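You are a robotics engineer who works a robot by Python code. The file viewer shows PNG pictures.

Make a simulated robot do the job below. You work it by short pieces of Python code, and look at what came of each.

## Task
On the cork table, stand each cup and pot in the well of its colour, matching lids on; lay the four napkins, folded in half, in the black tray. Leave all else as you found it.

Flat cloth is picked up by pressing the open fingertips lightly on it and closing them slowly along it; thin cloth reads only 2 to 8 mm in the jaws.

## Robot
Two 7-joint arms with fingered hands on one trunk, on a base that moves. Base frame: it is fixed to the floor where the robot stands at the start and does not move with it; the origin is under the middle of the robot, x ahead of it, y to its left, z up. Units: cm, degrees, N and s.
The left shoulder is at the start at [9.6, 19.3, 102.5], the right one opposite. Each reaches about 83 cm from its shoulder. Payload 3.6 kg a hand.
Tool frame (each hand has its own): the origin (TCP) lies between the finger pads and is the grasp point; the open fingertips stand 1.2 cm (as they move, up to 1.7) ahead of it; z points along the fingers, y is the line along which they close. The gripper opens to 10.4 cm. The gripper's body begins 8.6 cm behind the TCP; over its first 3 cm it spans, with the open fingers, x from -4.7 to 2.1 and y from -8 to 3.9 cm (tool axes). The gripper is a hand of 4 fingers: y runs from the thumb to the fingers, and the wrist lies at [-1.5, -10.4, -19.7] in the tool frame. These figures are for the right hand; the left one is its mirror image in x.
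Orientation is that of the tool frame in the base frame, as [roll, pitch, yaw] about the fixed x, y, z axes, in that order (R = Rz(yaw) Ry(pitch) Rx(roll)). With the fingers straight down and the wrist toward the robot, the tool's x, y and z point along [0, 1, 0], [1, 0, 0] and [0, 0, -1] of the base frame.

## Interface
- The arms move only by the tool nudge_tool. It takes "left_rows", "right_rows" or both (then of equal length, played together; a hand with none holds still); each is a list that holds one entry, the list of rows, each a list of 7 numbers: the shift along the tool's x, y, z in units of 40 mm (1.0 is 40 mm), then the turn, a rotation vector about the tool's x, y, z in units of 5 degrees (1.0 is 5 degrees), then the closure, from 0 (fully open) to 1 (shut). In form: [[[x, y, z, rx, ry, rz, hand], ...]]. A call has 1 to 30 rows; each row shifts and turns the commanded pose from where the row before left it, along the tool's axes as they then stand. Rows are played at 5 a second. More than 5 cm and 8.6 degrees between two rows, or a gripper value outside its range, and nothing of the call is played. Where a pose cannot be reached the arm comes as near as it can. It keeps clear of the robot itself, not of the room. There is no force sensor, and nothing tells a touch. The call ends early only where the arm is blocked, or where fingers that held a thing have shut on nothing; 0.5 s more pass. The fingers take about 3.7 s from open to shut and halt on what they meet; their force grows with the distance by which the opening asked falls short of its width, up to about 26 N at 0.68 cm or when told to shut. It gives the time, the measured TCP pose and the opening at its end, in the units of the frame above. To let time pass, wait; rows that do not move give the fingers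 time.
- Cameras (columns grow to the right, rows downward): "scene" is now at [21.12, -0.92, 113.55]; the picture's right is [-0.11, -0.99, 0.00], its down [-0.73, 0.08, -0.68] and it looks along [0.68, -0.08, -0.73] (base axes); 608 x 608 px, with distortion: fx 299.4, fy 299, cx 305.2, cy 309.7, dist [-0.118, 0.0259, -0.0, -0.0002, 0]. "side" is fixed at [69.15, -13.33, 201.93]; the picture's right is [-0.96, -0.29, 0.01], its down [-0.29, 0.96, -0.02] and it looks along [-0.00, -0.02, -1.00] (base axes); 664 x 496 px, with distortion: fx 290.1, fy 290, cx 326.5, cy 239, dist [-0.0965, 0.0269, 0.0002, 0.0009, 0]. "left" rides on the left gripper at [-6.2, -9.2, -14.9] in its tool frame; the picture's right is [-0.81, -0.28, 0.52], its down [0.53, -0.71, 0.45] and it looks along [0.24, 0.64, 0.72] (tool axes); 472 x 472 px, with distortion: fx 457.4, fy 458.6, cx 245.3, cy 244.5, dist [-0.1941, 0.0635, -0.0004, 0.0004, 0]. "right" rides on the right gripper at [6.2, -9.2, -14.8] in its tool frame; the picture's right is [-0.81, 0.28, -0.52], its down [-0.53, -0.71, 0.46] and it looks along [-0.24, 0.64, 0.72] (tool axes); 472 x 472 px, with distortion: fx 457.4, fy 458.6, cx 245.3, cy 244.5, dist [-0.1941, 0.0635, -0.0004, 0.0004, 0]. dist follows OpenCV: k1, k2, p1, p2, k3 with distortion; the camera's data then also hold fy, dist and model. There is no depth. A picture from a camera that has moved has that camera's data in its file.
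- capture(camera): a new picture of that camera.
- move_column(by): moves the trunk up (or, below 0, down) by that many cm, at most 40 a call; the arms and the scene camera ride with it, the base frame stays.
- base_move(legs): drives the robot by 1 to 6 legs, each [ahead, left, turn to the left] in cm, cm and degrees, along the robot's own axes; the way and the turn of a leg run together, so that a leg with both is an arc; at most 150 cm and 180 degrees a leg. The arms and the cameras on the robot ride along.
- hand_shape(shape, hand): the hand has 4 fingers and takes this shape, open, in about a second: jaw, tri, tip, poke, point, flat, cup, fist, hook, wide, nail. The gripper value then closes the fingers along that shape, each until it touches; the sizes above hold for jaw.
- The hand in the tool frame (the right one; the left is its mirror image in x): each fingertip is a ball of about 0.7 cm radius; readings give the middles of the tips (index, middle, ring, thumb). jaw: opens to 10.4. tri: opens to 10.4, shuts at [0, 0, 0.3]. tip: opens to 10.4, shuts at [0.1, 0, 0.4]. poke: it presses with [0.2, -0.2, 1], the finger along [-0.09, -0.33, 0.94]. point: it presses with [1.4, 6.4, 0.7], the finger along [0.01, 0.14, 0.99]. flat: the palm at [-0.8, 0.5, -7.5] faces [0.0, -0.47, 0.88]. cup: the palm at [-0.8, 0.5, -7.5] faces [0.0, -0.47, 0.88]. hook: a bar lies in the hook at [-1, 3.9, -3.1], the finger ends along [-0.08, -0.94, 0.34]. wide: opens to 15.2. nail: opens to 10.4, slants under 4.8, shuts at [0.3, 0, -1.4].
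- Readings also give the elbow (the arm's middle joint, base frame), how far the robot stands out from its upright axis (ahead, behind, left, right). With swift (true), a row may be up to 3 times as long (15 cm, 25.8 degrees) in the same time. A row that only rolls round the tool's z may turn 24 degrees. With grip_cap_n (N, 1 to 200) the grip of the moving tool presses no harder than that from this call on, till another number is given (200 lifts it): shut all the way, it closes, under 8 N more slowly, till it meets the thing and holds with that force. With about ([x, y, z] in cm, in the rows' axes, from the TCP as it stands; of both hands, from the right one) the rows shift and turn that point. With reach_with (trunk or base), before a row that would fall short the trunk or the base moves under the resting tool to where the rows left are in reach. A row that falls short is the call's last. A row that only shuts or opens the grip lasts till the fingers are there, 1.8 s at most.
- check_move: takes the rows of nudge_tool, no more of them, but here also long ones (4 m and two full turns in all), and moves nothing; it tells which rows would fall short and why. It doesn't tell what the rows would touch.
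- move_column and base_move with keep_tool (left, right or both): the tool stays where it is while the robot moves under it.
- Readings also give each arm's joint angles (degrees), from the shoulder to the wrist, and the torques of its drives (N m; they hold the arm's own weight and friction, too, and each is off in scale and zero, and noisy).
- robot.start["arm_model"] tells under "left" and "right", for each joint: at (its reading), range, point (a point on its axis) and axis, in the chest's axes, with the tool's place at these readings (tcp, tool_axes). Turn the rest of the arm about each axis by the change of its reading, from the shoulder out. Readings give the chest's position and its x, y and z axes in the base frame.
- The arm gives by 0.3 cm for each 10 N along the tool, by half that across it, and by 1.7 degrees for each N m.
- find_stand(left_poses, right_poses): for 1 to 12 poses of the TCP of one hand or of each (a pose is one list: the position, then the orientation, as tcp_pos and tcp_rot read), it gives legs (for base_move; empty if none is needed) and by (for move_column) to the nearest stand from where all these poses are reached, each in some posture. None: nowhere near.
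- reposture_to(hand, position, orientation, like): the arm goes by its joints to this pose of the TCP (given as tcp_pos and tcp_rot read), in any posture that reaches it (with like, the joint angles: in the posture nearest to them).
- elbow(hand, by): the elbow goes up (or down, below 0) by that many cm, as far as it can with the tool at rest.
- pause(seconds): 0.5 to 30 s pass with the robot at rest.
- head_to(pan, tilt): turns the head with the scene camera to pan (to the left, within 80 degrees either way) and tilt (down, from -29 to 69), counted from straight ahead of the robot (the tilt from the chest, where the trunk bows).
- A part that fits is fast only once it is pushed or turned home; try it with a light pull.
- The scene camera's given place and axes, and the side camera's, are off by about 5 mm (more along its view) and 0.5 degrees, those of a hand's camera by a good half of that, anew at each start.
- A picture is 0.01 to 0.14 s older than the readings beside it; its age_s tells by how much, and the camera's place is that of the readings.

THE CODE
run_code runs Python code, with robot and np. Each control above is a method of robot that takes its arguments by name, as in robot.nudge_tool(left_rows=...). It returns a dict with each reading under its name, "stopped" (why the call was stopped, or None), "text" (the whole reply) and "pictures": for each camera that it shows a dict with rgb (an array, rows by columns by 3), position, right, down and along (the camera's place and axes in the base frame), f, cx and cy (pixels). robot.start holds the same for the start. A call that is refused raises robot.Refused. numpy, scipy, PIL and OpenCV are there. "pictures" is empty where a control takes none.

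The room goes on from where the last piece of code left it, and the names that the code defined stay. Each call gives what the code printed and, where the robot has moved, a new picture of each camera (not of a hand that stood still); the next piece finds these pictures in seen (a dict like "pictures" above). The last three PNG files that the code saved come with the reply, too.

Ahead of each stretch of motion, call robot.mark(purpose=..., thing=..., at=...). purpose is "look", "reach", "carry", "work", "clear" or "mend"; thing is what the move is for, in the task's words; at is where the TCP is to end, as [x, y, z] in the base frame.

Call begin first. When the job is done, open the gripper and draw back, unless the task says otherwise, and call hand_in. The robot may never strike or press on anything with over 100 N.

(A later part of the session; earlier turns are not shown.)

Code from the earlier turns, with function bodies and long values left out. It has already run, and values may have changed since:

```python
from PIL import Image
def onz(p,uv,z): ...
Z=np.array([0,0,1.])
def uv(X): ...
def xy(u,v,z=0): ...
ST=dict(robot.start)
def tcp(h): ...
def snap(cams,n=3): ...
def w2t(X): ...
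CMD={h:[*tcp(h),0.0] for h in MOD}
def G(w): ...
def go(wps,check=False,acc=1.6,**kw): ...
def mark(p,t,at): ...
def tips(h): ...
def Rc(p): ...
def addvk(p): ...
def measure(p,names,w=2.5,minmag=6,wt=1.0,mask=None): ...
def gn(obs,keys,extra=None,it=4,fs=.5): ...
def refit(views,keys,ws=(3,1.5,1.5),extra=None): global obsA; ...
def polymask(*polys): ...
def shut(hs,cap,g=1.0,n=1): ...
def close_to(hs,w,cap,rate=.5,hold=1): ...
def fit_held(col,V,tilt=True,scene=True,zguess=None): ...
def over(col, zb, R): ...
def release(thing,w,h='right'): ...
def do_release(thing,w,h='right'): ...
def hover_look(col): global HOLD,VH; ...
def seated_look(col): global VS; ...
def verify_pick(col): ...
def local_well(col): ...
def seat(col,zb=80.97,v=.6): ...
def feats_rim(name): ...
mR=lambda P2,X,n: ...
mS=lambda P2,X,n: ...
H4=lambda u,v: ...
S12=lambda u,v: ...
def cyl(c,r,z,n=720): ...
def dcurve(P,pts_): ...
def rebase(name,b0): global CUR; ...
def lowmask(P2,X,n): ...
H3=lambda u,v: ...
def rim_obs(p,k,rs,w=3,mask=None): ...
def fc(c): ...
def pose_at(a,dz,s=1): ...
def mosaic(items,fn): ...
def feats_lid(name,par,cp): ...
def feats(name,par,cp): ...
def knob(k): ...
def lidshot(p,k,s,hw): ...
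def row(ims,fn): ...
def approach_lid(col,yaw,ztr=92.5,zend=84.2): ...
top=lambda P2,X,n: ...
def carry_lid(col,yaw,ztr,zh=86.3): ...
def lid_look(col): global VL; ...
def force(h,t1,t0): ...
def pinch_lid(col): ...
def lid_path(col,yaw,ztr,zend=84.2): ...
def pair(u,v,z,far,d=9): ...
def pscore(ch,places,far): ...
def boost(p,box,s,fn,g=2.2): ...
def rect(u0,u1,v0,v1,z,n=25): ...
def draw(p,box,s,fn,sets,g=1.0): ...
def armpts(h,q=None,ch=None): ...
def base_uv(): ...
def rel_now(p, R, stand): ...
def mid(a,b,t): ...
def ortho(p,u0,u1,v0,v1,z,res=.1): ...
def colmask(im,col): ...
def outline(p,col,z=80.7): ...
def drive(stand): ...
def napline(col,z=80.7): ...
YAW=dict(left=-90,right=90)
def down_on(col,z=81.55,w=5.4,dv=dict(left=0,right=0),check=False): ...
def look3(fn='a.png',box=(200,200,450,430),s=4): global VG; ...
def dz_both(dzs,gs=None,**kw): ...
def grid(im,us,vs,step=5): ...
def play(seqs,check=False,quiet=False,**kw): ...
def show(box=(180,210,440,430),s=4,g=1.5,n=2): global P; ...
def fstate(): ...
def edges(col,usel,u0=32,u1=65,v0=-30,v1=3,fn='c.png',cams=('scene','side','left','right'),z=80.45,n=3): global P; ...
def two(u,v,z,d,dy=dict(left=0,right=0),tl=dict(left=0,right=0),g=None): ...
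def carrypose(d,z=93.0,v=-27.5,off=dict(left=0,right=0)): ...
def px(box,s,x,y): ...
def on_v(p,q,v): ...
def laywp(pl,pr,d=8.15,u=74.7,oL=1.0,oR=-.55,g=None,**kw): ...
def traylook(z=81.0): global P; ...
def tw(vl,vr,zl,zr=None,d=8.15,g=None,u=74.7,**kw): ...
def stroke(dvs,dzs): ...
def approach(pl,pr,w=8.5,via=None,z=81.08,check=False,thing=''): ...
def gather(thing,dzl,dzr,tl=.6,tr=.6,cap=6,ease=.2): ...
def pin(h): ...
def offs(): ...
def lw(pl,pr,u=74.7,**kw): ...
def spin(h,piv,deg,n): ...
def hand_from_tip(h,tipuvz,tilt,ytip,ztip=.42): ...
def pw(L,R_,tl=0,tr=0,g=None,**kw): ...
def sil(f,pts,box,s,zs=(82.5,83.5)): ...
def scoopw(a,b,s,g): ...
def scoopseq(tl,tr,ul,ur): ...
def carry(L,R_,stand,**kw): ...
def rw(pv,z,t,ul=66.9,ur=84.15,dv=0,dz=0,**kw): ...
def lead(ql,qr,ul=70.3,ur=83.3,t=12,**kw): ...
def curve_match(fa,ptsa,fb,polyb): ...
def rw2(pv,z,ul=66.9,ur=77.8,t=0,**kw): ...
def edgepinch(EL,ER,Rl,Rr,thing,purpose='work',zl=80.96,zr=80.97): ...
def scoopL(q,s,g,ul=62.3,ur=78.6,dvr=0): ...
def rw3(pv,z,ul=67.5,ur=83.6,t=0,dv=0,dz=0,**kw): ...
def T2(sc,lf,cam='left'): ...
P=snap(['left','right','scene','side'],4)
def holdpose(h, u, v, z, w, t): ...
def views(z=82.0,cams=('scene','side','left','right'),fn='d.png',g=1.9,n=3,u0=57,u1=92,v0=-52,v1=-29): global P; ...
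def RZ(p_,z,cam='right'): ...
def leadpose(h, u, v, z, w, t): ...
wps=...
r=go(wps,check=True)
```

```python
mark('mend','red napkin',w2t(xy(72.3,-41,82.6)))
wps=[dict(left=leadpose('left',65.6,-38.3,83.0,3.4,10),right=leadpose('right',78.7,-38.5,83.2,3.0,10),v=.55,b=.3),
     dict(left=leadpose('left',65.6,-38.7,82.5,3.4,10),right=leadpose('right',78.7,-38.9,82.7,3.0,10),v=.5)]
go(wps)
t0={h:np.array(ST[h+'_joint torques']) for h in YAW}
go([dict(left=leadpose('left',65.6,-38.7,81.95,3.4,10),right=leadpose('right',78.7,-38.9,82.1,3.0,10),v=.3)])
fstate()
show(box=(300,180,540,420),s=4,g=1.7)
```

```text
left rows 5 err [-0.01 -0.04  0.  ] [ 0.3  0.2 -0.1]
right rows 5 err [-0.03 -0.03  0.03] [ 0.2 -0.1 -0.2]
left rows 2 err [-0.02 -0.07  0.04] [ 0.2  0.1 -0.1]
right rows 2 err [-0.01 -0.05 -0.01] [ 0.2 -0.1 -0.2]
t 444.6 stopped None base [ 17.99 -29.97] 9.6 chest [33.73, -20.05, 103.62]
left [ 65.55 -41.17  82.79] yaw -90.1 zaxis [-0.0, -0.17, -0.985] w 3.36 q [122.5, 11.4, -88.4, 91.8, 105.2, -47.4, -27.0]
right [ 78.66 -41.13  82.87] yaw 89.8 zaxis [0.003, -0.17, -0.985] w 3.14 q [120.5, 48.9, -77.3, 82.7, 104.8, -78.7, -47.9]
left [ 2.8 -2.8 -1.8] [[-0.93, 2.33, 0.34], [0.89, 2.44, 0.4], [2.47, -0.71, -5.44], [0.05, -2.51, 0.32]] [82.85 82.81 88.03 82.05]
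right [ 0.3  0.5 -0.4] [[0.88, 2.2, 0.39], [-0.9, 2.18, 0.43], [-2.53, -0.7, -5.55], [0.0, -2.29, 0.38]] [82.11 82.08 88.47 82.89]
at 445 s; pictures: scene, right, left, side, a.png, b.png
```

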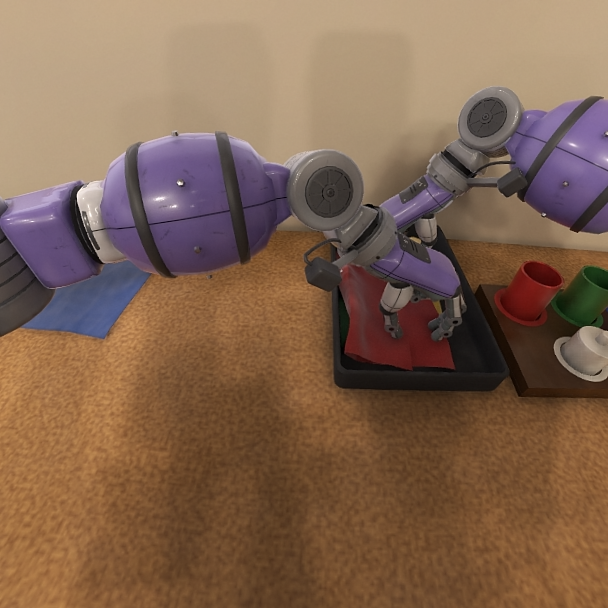

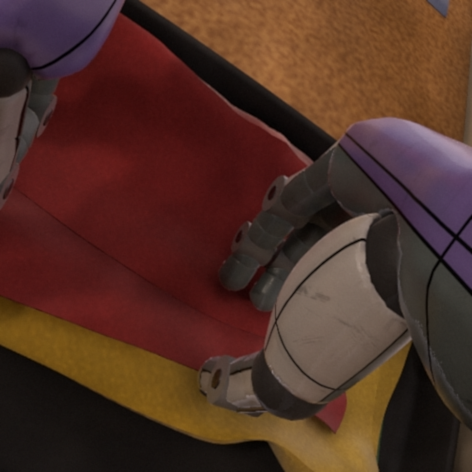

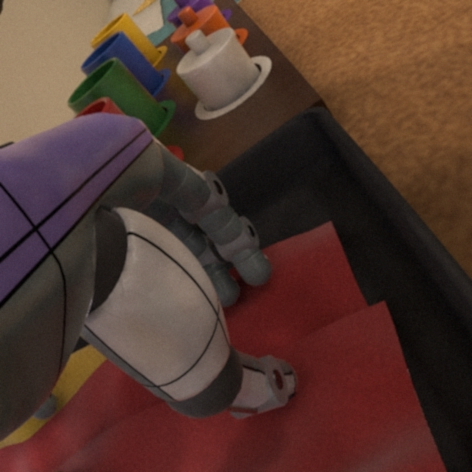

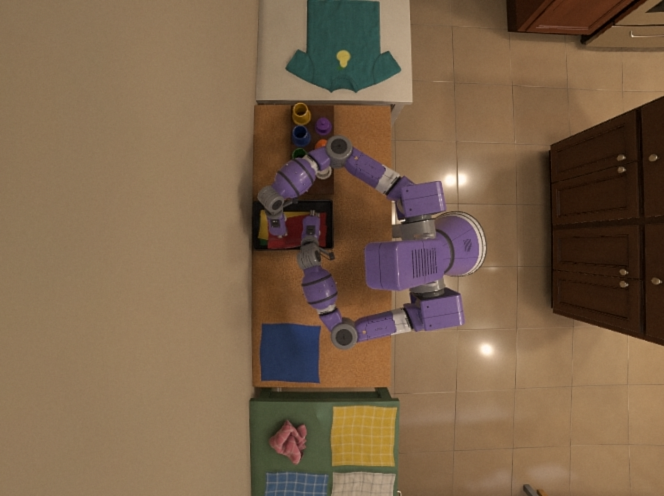

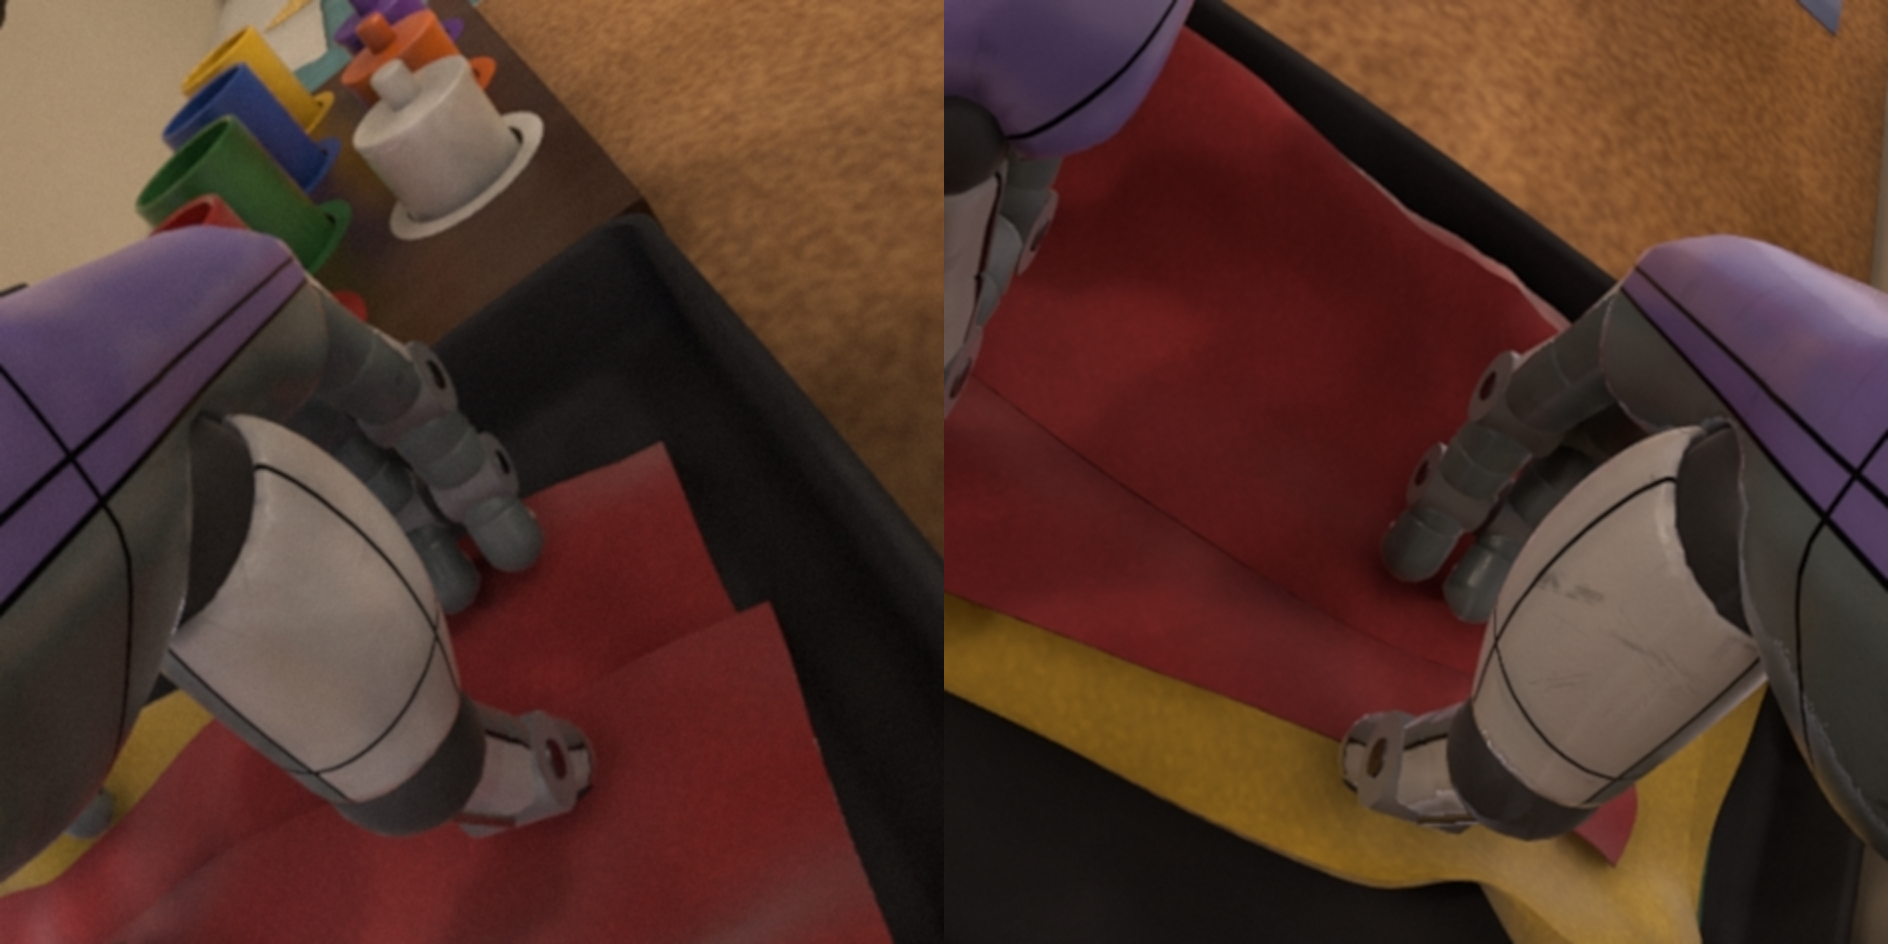

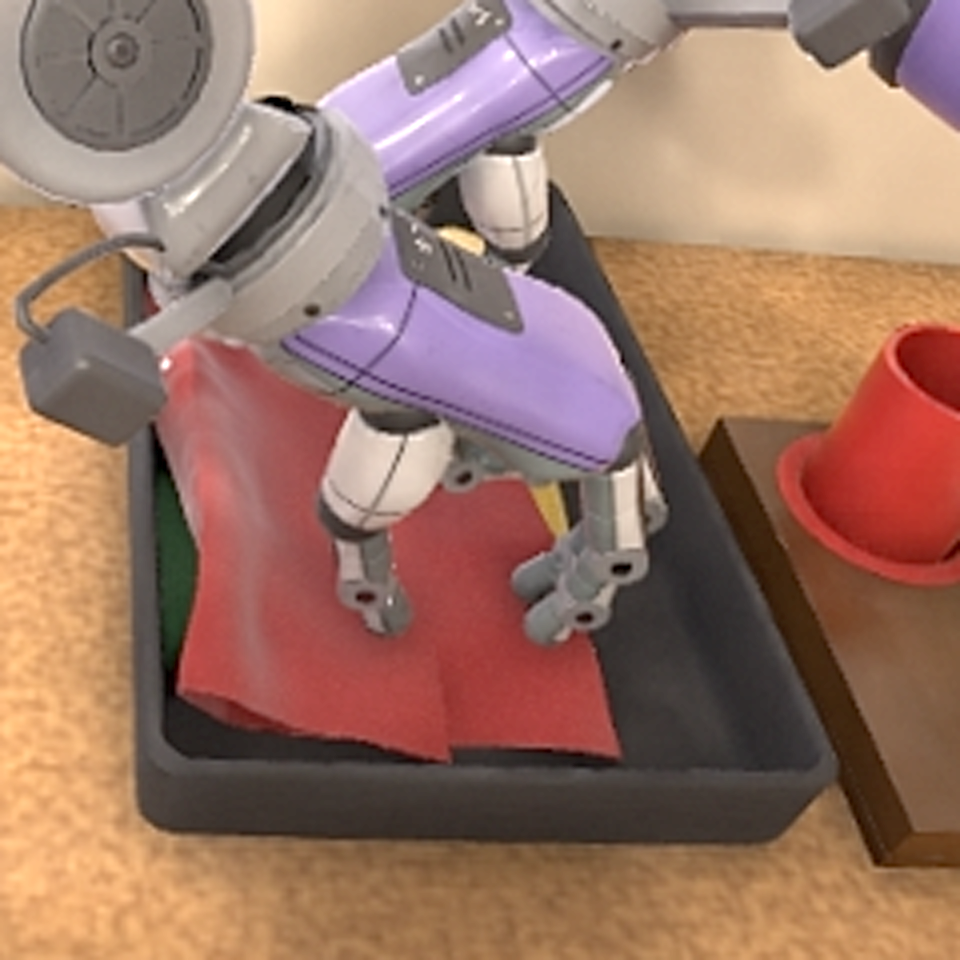

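```python
t0={h:np.array(ST[h+'_joint torques']) for h in YAW}
P0=P
go([dict(left=leadpose('left',65.6,-38.7,81.6,3.4,10),right=leadpose('right',78.7,-38.9,81.7,3.0,10),v=.3)])
fstate()
show(box=(300,180,540,420),s=4,g=1.7)
```

```text
left rows 2 err [-0.02 -0.03  0.15] [ 0.3  0.1 -0.1]
right rows 2 err [-0.02 -0.03  0.03] [ 0.2 -0.1 -0.2]
t 445.3 stopped None base [ 17.99 -29.97] 9.6 chest [33.71, -20.04, 103.63]
left [ 65.55 -41.14  82.55] yaw -90.1 zaxis [-0.0, -0.168, -0.986] w 3.36 q [122.2, 11.4, -88.5, 91.7, 105.0, -47.3, -27.0]
right [ 78.64 -41.11  82.51] yaw 89.8 zaxis [0.003, -0.17, -0.985] w 3.14 q [120.1, 48.9, -77.4, 82.7, 104.6, -78.4, -48.0]
left [-2.   2.6  3.1] [[-0.93, 2.33, 0.34], [0.89, 2.44, 0.4], [2.47, -0.71, -5.44], [0.05, -2.51, 0.32]] [82.61 82.57 87.79 81.81]
right [0.1 0.2 1. ] [[0.88, 2.2, 0.39], [-0.9, 2.18, 0.43], [-2.53, -0.7, -5.55], [0.0, -2.29, 0.38]] [81.75 81.72 88.11 82.53]
at 445 s; pictures: scene, right, side, a.png, b.png
```

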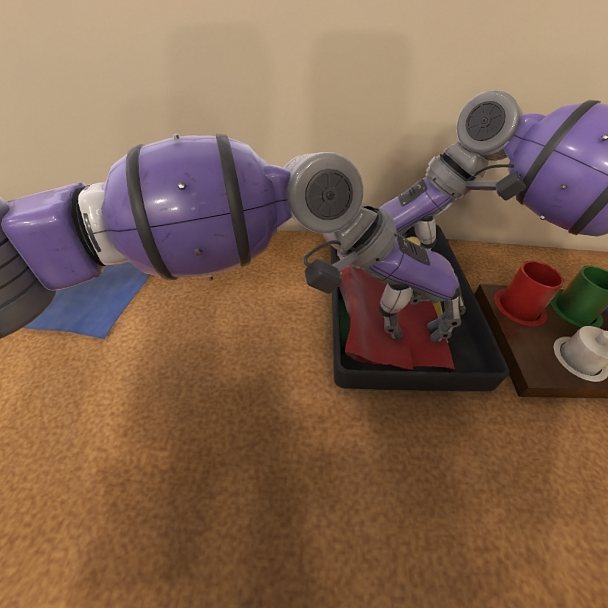

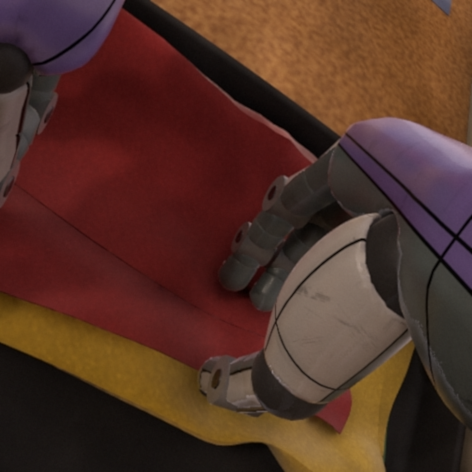

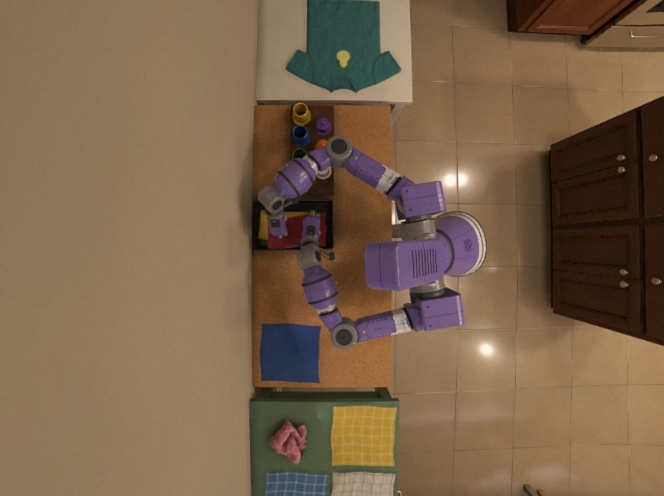

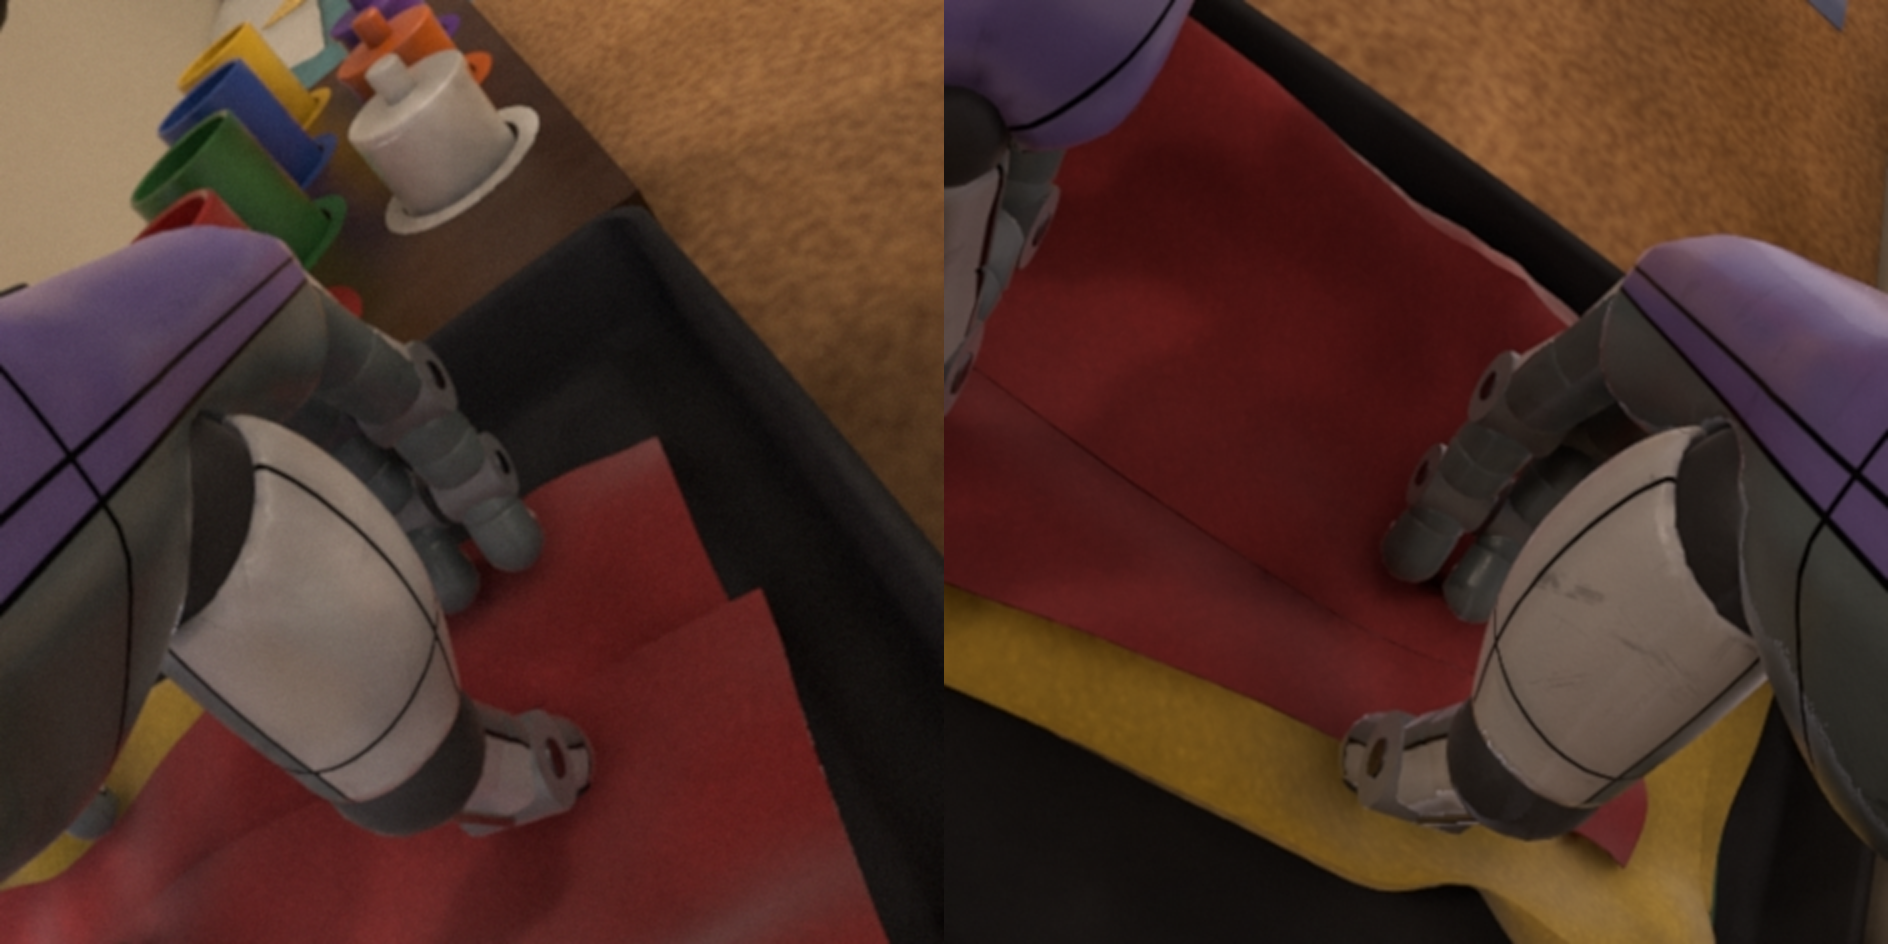

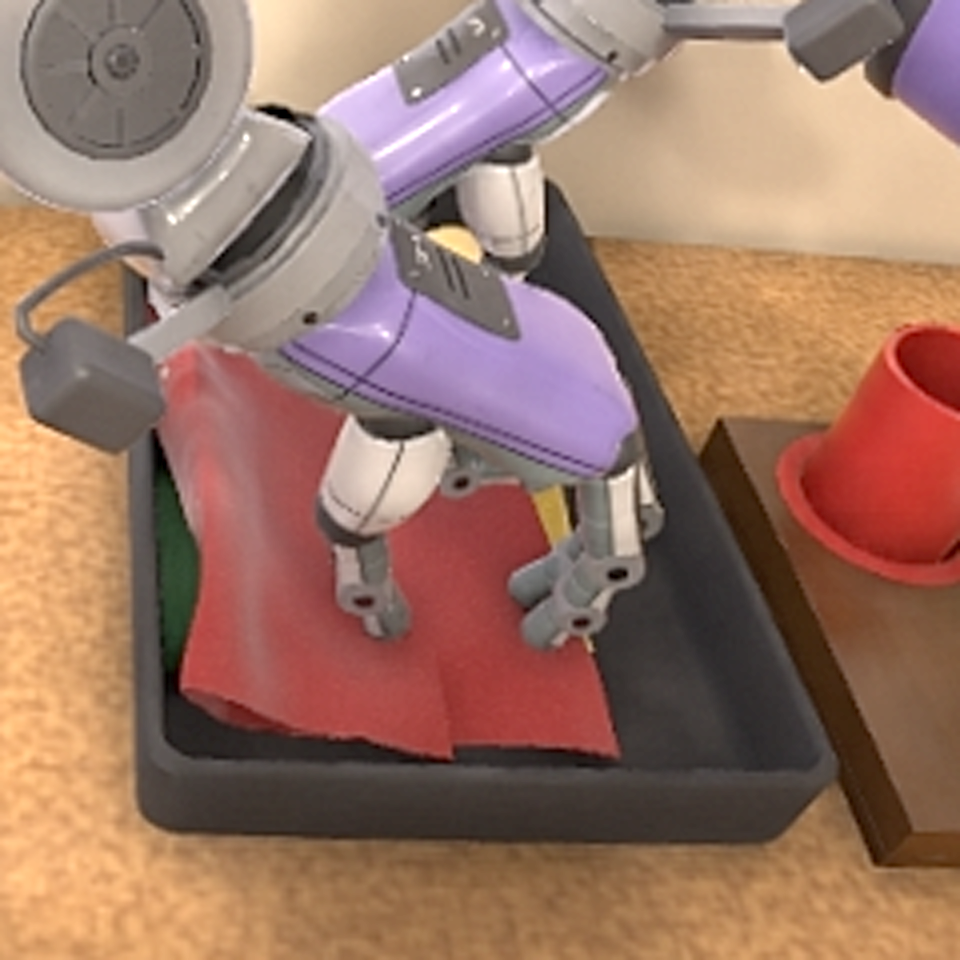

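```python
mark('mend','red napkin',w2t(xy(72.1,-42.6,82.5)))
go([dict(left=leadpose('left',65.5,-40.7,81.7,3.4,10),right=leadpose('right',78.6,-39.9,81.63,3.0,10),v=.5)])
fstate()
show(box=(300,180,540,420),s=4,g=1.7)
```

```text
left rows 4 err [-0.09 -0.03  0.01] [ 0.3  0.2 -0.1]
right rows 4 err [ 0.03 -0.05  0.02] [ 0.3 -0.1 -0.2]
t 446.7 stopped None base [ 17.99 -29.97] 9.6 chest [33.71, -20.04, 103.63]
left [ 65.37 -43.13  82.51] yaw -90.1 zaxis [-0.002, -0.168, -0.986] w 2.91 q [122.2, 8.2, -88.7, 89.8, 103.9, -46.9, -25.4]
right [ 78.59 -42.13  82.43] yaw 89.8 zaxis [0.003, -0.168, -0.986] w 3.14 q [119.6, 50.2, -76.9, 82.8, 104.9, -78.7, -49.2]
left [-1.   1.5  0.8] [[-0.91, 2.11, 0.32], [0.89, 1.98, 0.39], [2.43, -0.6, -6.18], [-0.04, -2.0, 0.2]] [82.55 82.46 88.5  81.98]
right [-0.4  0.3  2.9] [[0.88, 2.2, 0.39], [-0.9, 2.18, 0.43], [-2.53, -0.7, -5.55], [0.0, -2.29, 0.38]] [81.67 81.64 88.03 82.44]
at 447 s; pictures: scene, right, left, side, a.png, b.png
```

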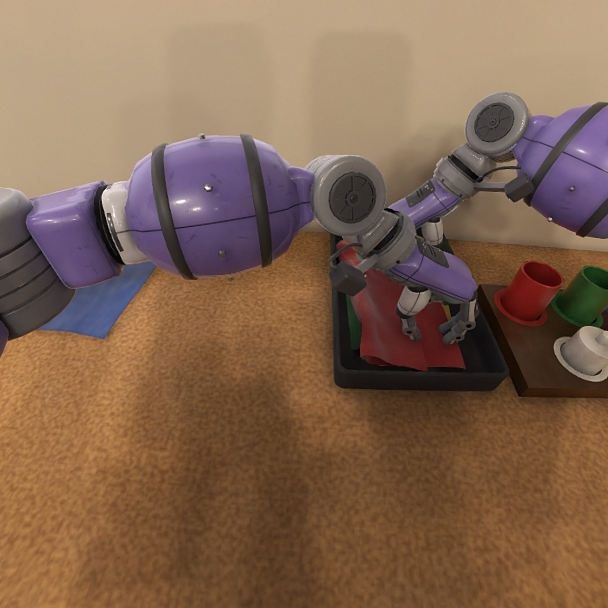

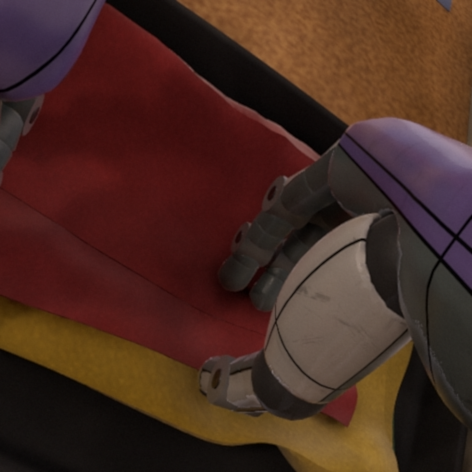

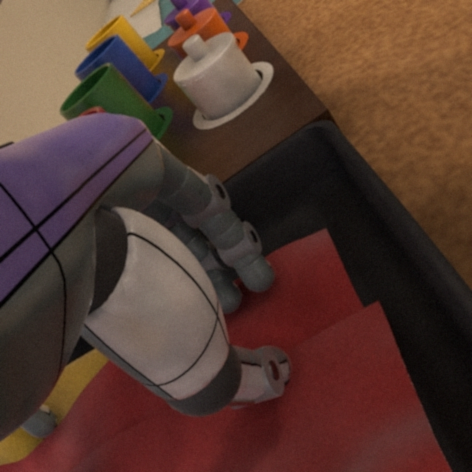

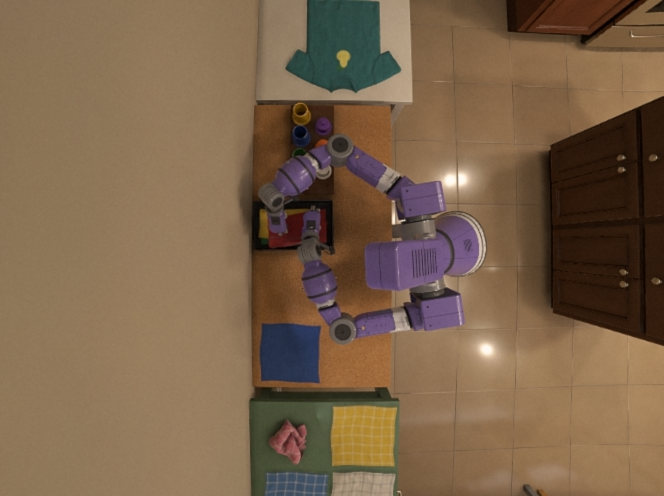

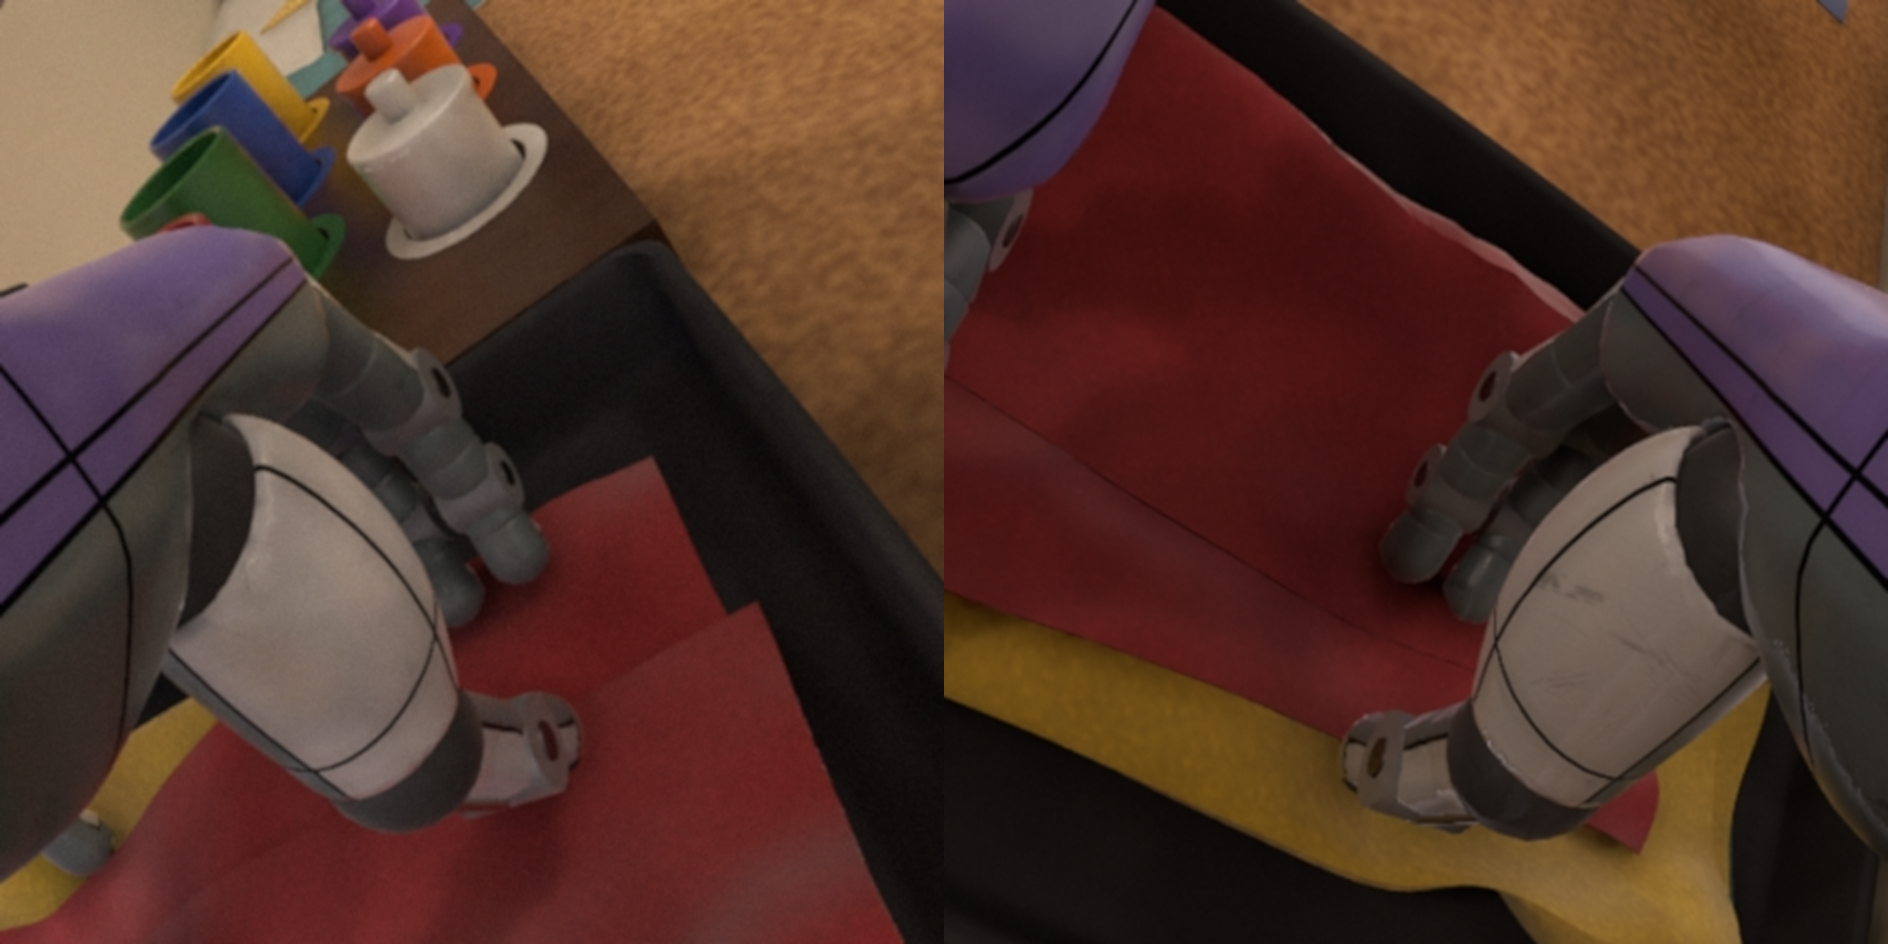

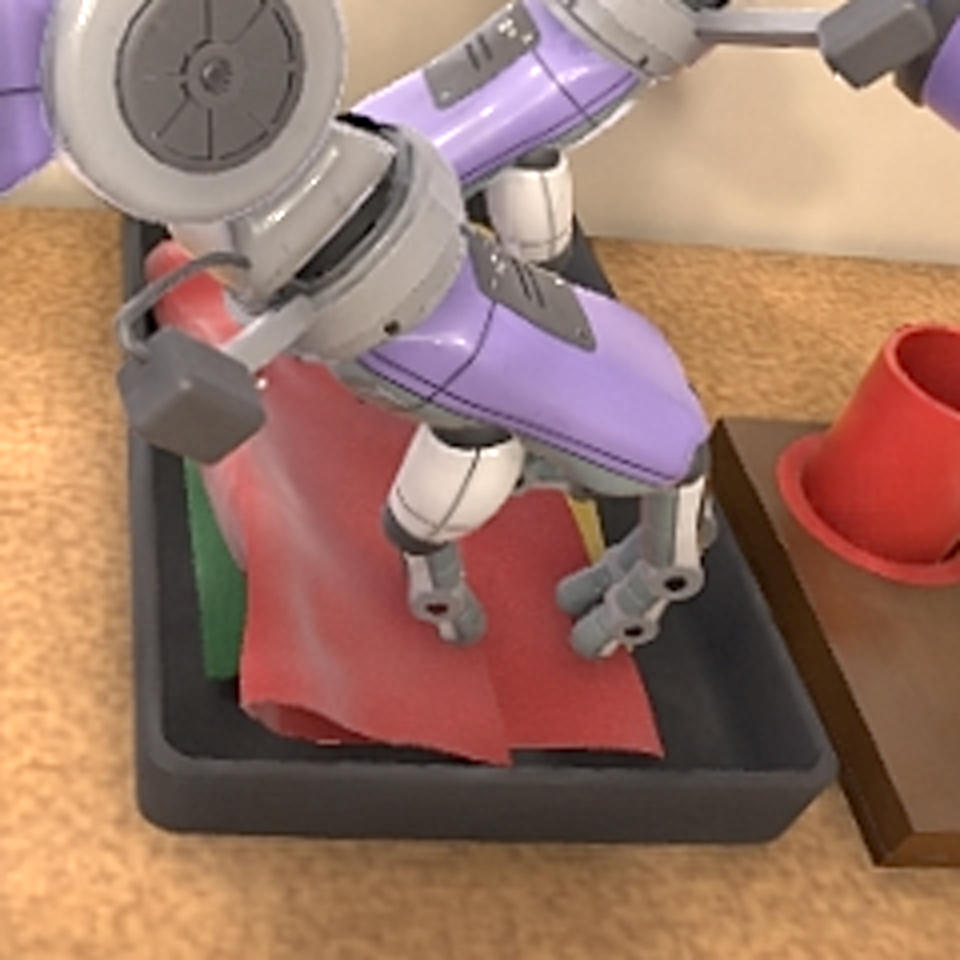

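```python
views(z=81.3,fn='f.png')
print('top edge R',[RZ(p_,81.3) for p_ in ((948,378),(1130,490),(1320,600),(1465,665))])
print('bot edge R',[RZ(p_,81.3) for p_ in ((948,592),(1130,650),(1320,722),(1642,852))])
print('yellow R',[RZ(p_,81.3) for p_ in ((948,700),(1130,790),(1380,888),(1500,890),(1740,940))])
print('fold R',[RZ(p_,83) for p_ in ((1160,10),(1330,135),(1480,245),(1580,315))])
```

```text
top edge R [array([ 67.8, -41.9,  81.3]), array([ 72. , -41.8,  81.3]), array([ 76.4, -41.7,  81.3]), array([ 79.9, -41.3,  81.3])]
bot edge R [array([ 70.2, -45.3,  81.3]), array([ 73.5, -44.6,  81.3]), array([ 77.5, -43.9,  81.3]), array([ 85.9, -43.1,  81.3])]
yellow R [array([ 71.2, -47. ,  81.3]), array([ 74.8, -46.8,  81.3]), array([ 80. , -46.3,  81.3]), array([ 82.6, -45.3,  81.3]), array([ 89.5, -43.9,  81.3])]
fold R [array([ 66.3, -32.2,  83. ]), array([ 71.2, -32.4,  83. ]), array([ 75.6, -32.4,  83. ]), array([ 78.7, -32.3,  83. ])]
at 447 s; pictures: none, as the robot has not moved
```

```python
def views(z=81.5,cams=('scene','side','left','right'),fn='d.png',g=1.9,n=3,u0=57,u1=92,v0=-52,v1=-29):
    global P
    P=snap(list(cams),n); ims=[]
    for c in cams:
        im,us,vs=ortho(P[c],u0,u1,v0,v1,z,.048); ims.append(grid((255*np.clip(im/255*g,0,1)**.85).astype(np.uint8),us,vs))
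    Image.fromarray(np.hstack(ims)).save(fn)
views(z=81.3)
```

```text
at 447 s; pictures: d.png
```

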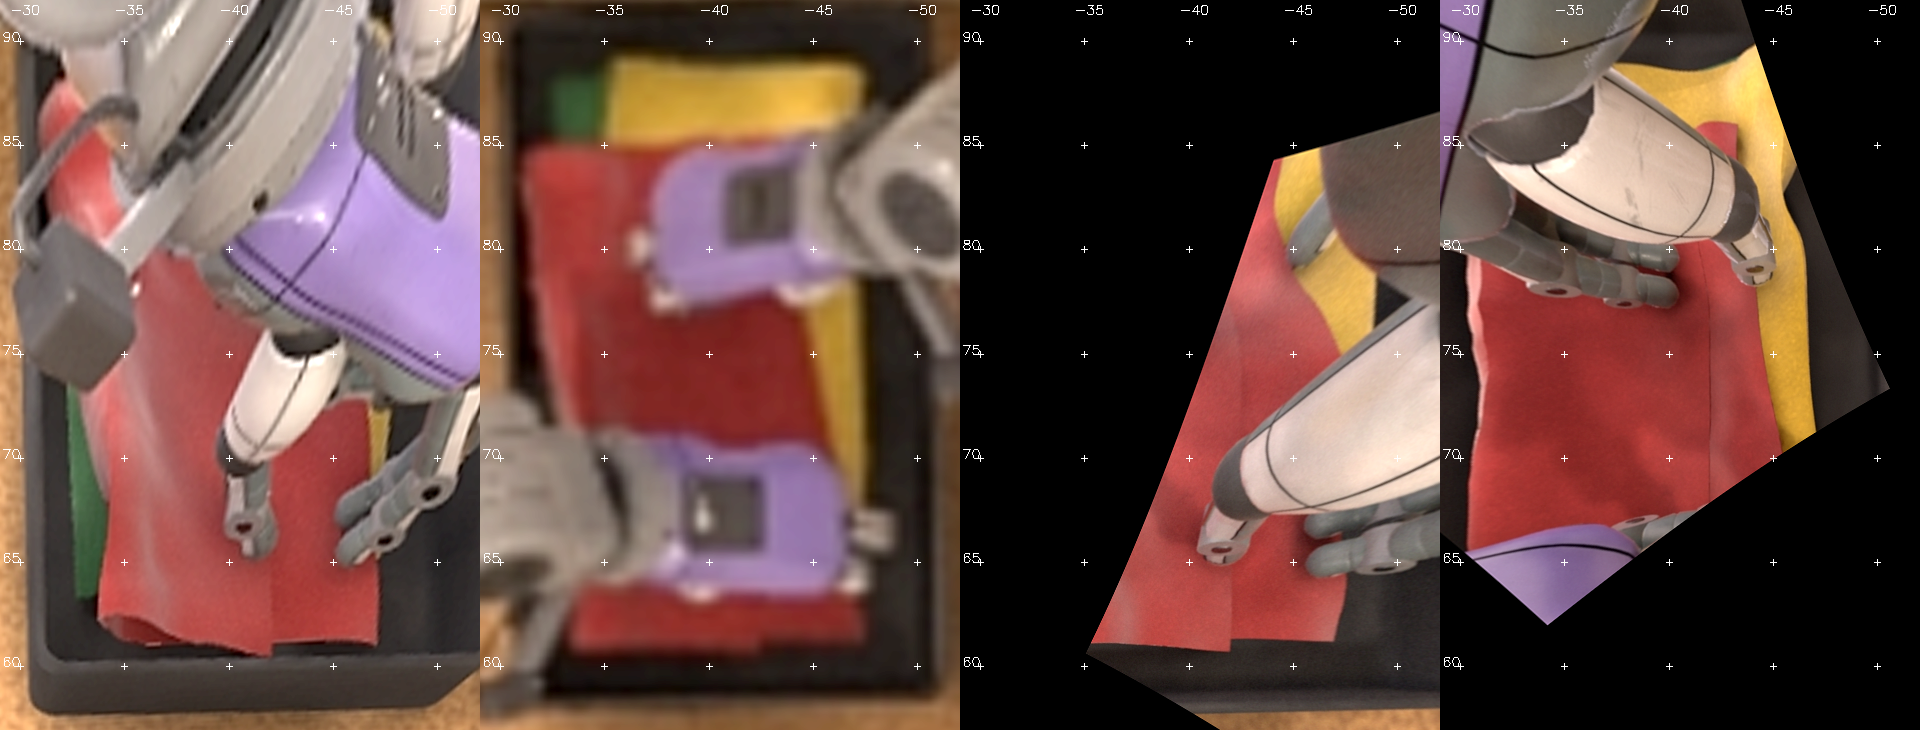

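```python
mark('mend','red napkin',w2t(xy(65.4,-44.6,82.6)))
p,R,g=CMD['left']
dv=w2t(xy(65,-41,80))-w2t(xy(65,-40,80))
play({'left':[(p+dv*s+z*Z,R,g) for s,z in ((.1,.08),(.5,.08),(1.0,.08),(1.5,.08))]})
fstate()
show(box=(300,180,540,420),s=4,g=1.7)
```

```text
left rows 4 err [-0.07  0.03  0.05] [ 0.3  0.2 -0.1]
t 447.9 stopped None base [ 17.99 -29.97] 9.6 chest [33.71, -20.05, 103.63]
left [ 65.39 -44.57  82.63] yaw -90.1 zaxis [-0.002, -0.168, -0.986] w 2.85 q [122.3, 5.7, -88.6, 87.8, 103.3, -46.9, -24.6]
right [ 78.59 -42.1   82.48] yaw 89.8 zaxis [0.003, -0.167, -0.986] w 2.94 q [119.7, 50.1, -76.9, 82.8, 105.0, -78.7, -49.2]
left [-1.7  2.1  0.8] [[-0.91, 2.11, 0.32], [0.89, 1.98, 0.39], [2.57, -0.73, -5.7], [-0.06, -2.18, 0.16]] [82.67 82.58 88.12 82.11]
right [-0.3  0.6  3.3] [[0.86, 2.22, 0.45], [-0.9, 2.18, 0.43], [-2.53, -0.7, -5.55], [0.0, -2.29, 0.38]] [81.66 81.7  88.08 82.49]
at 448 s; pictures: scene, left, side, a.png, b.png
```

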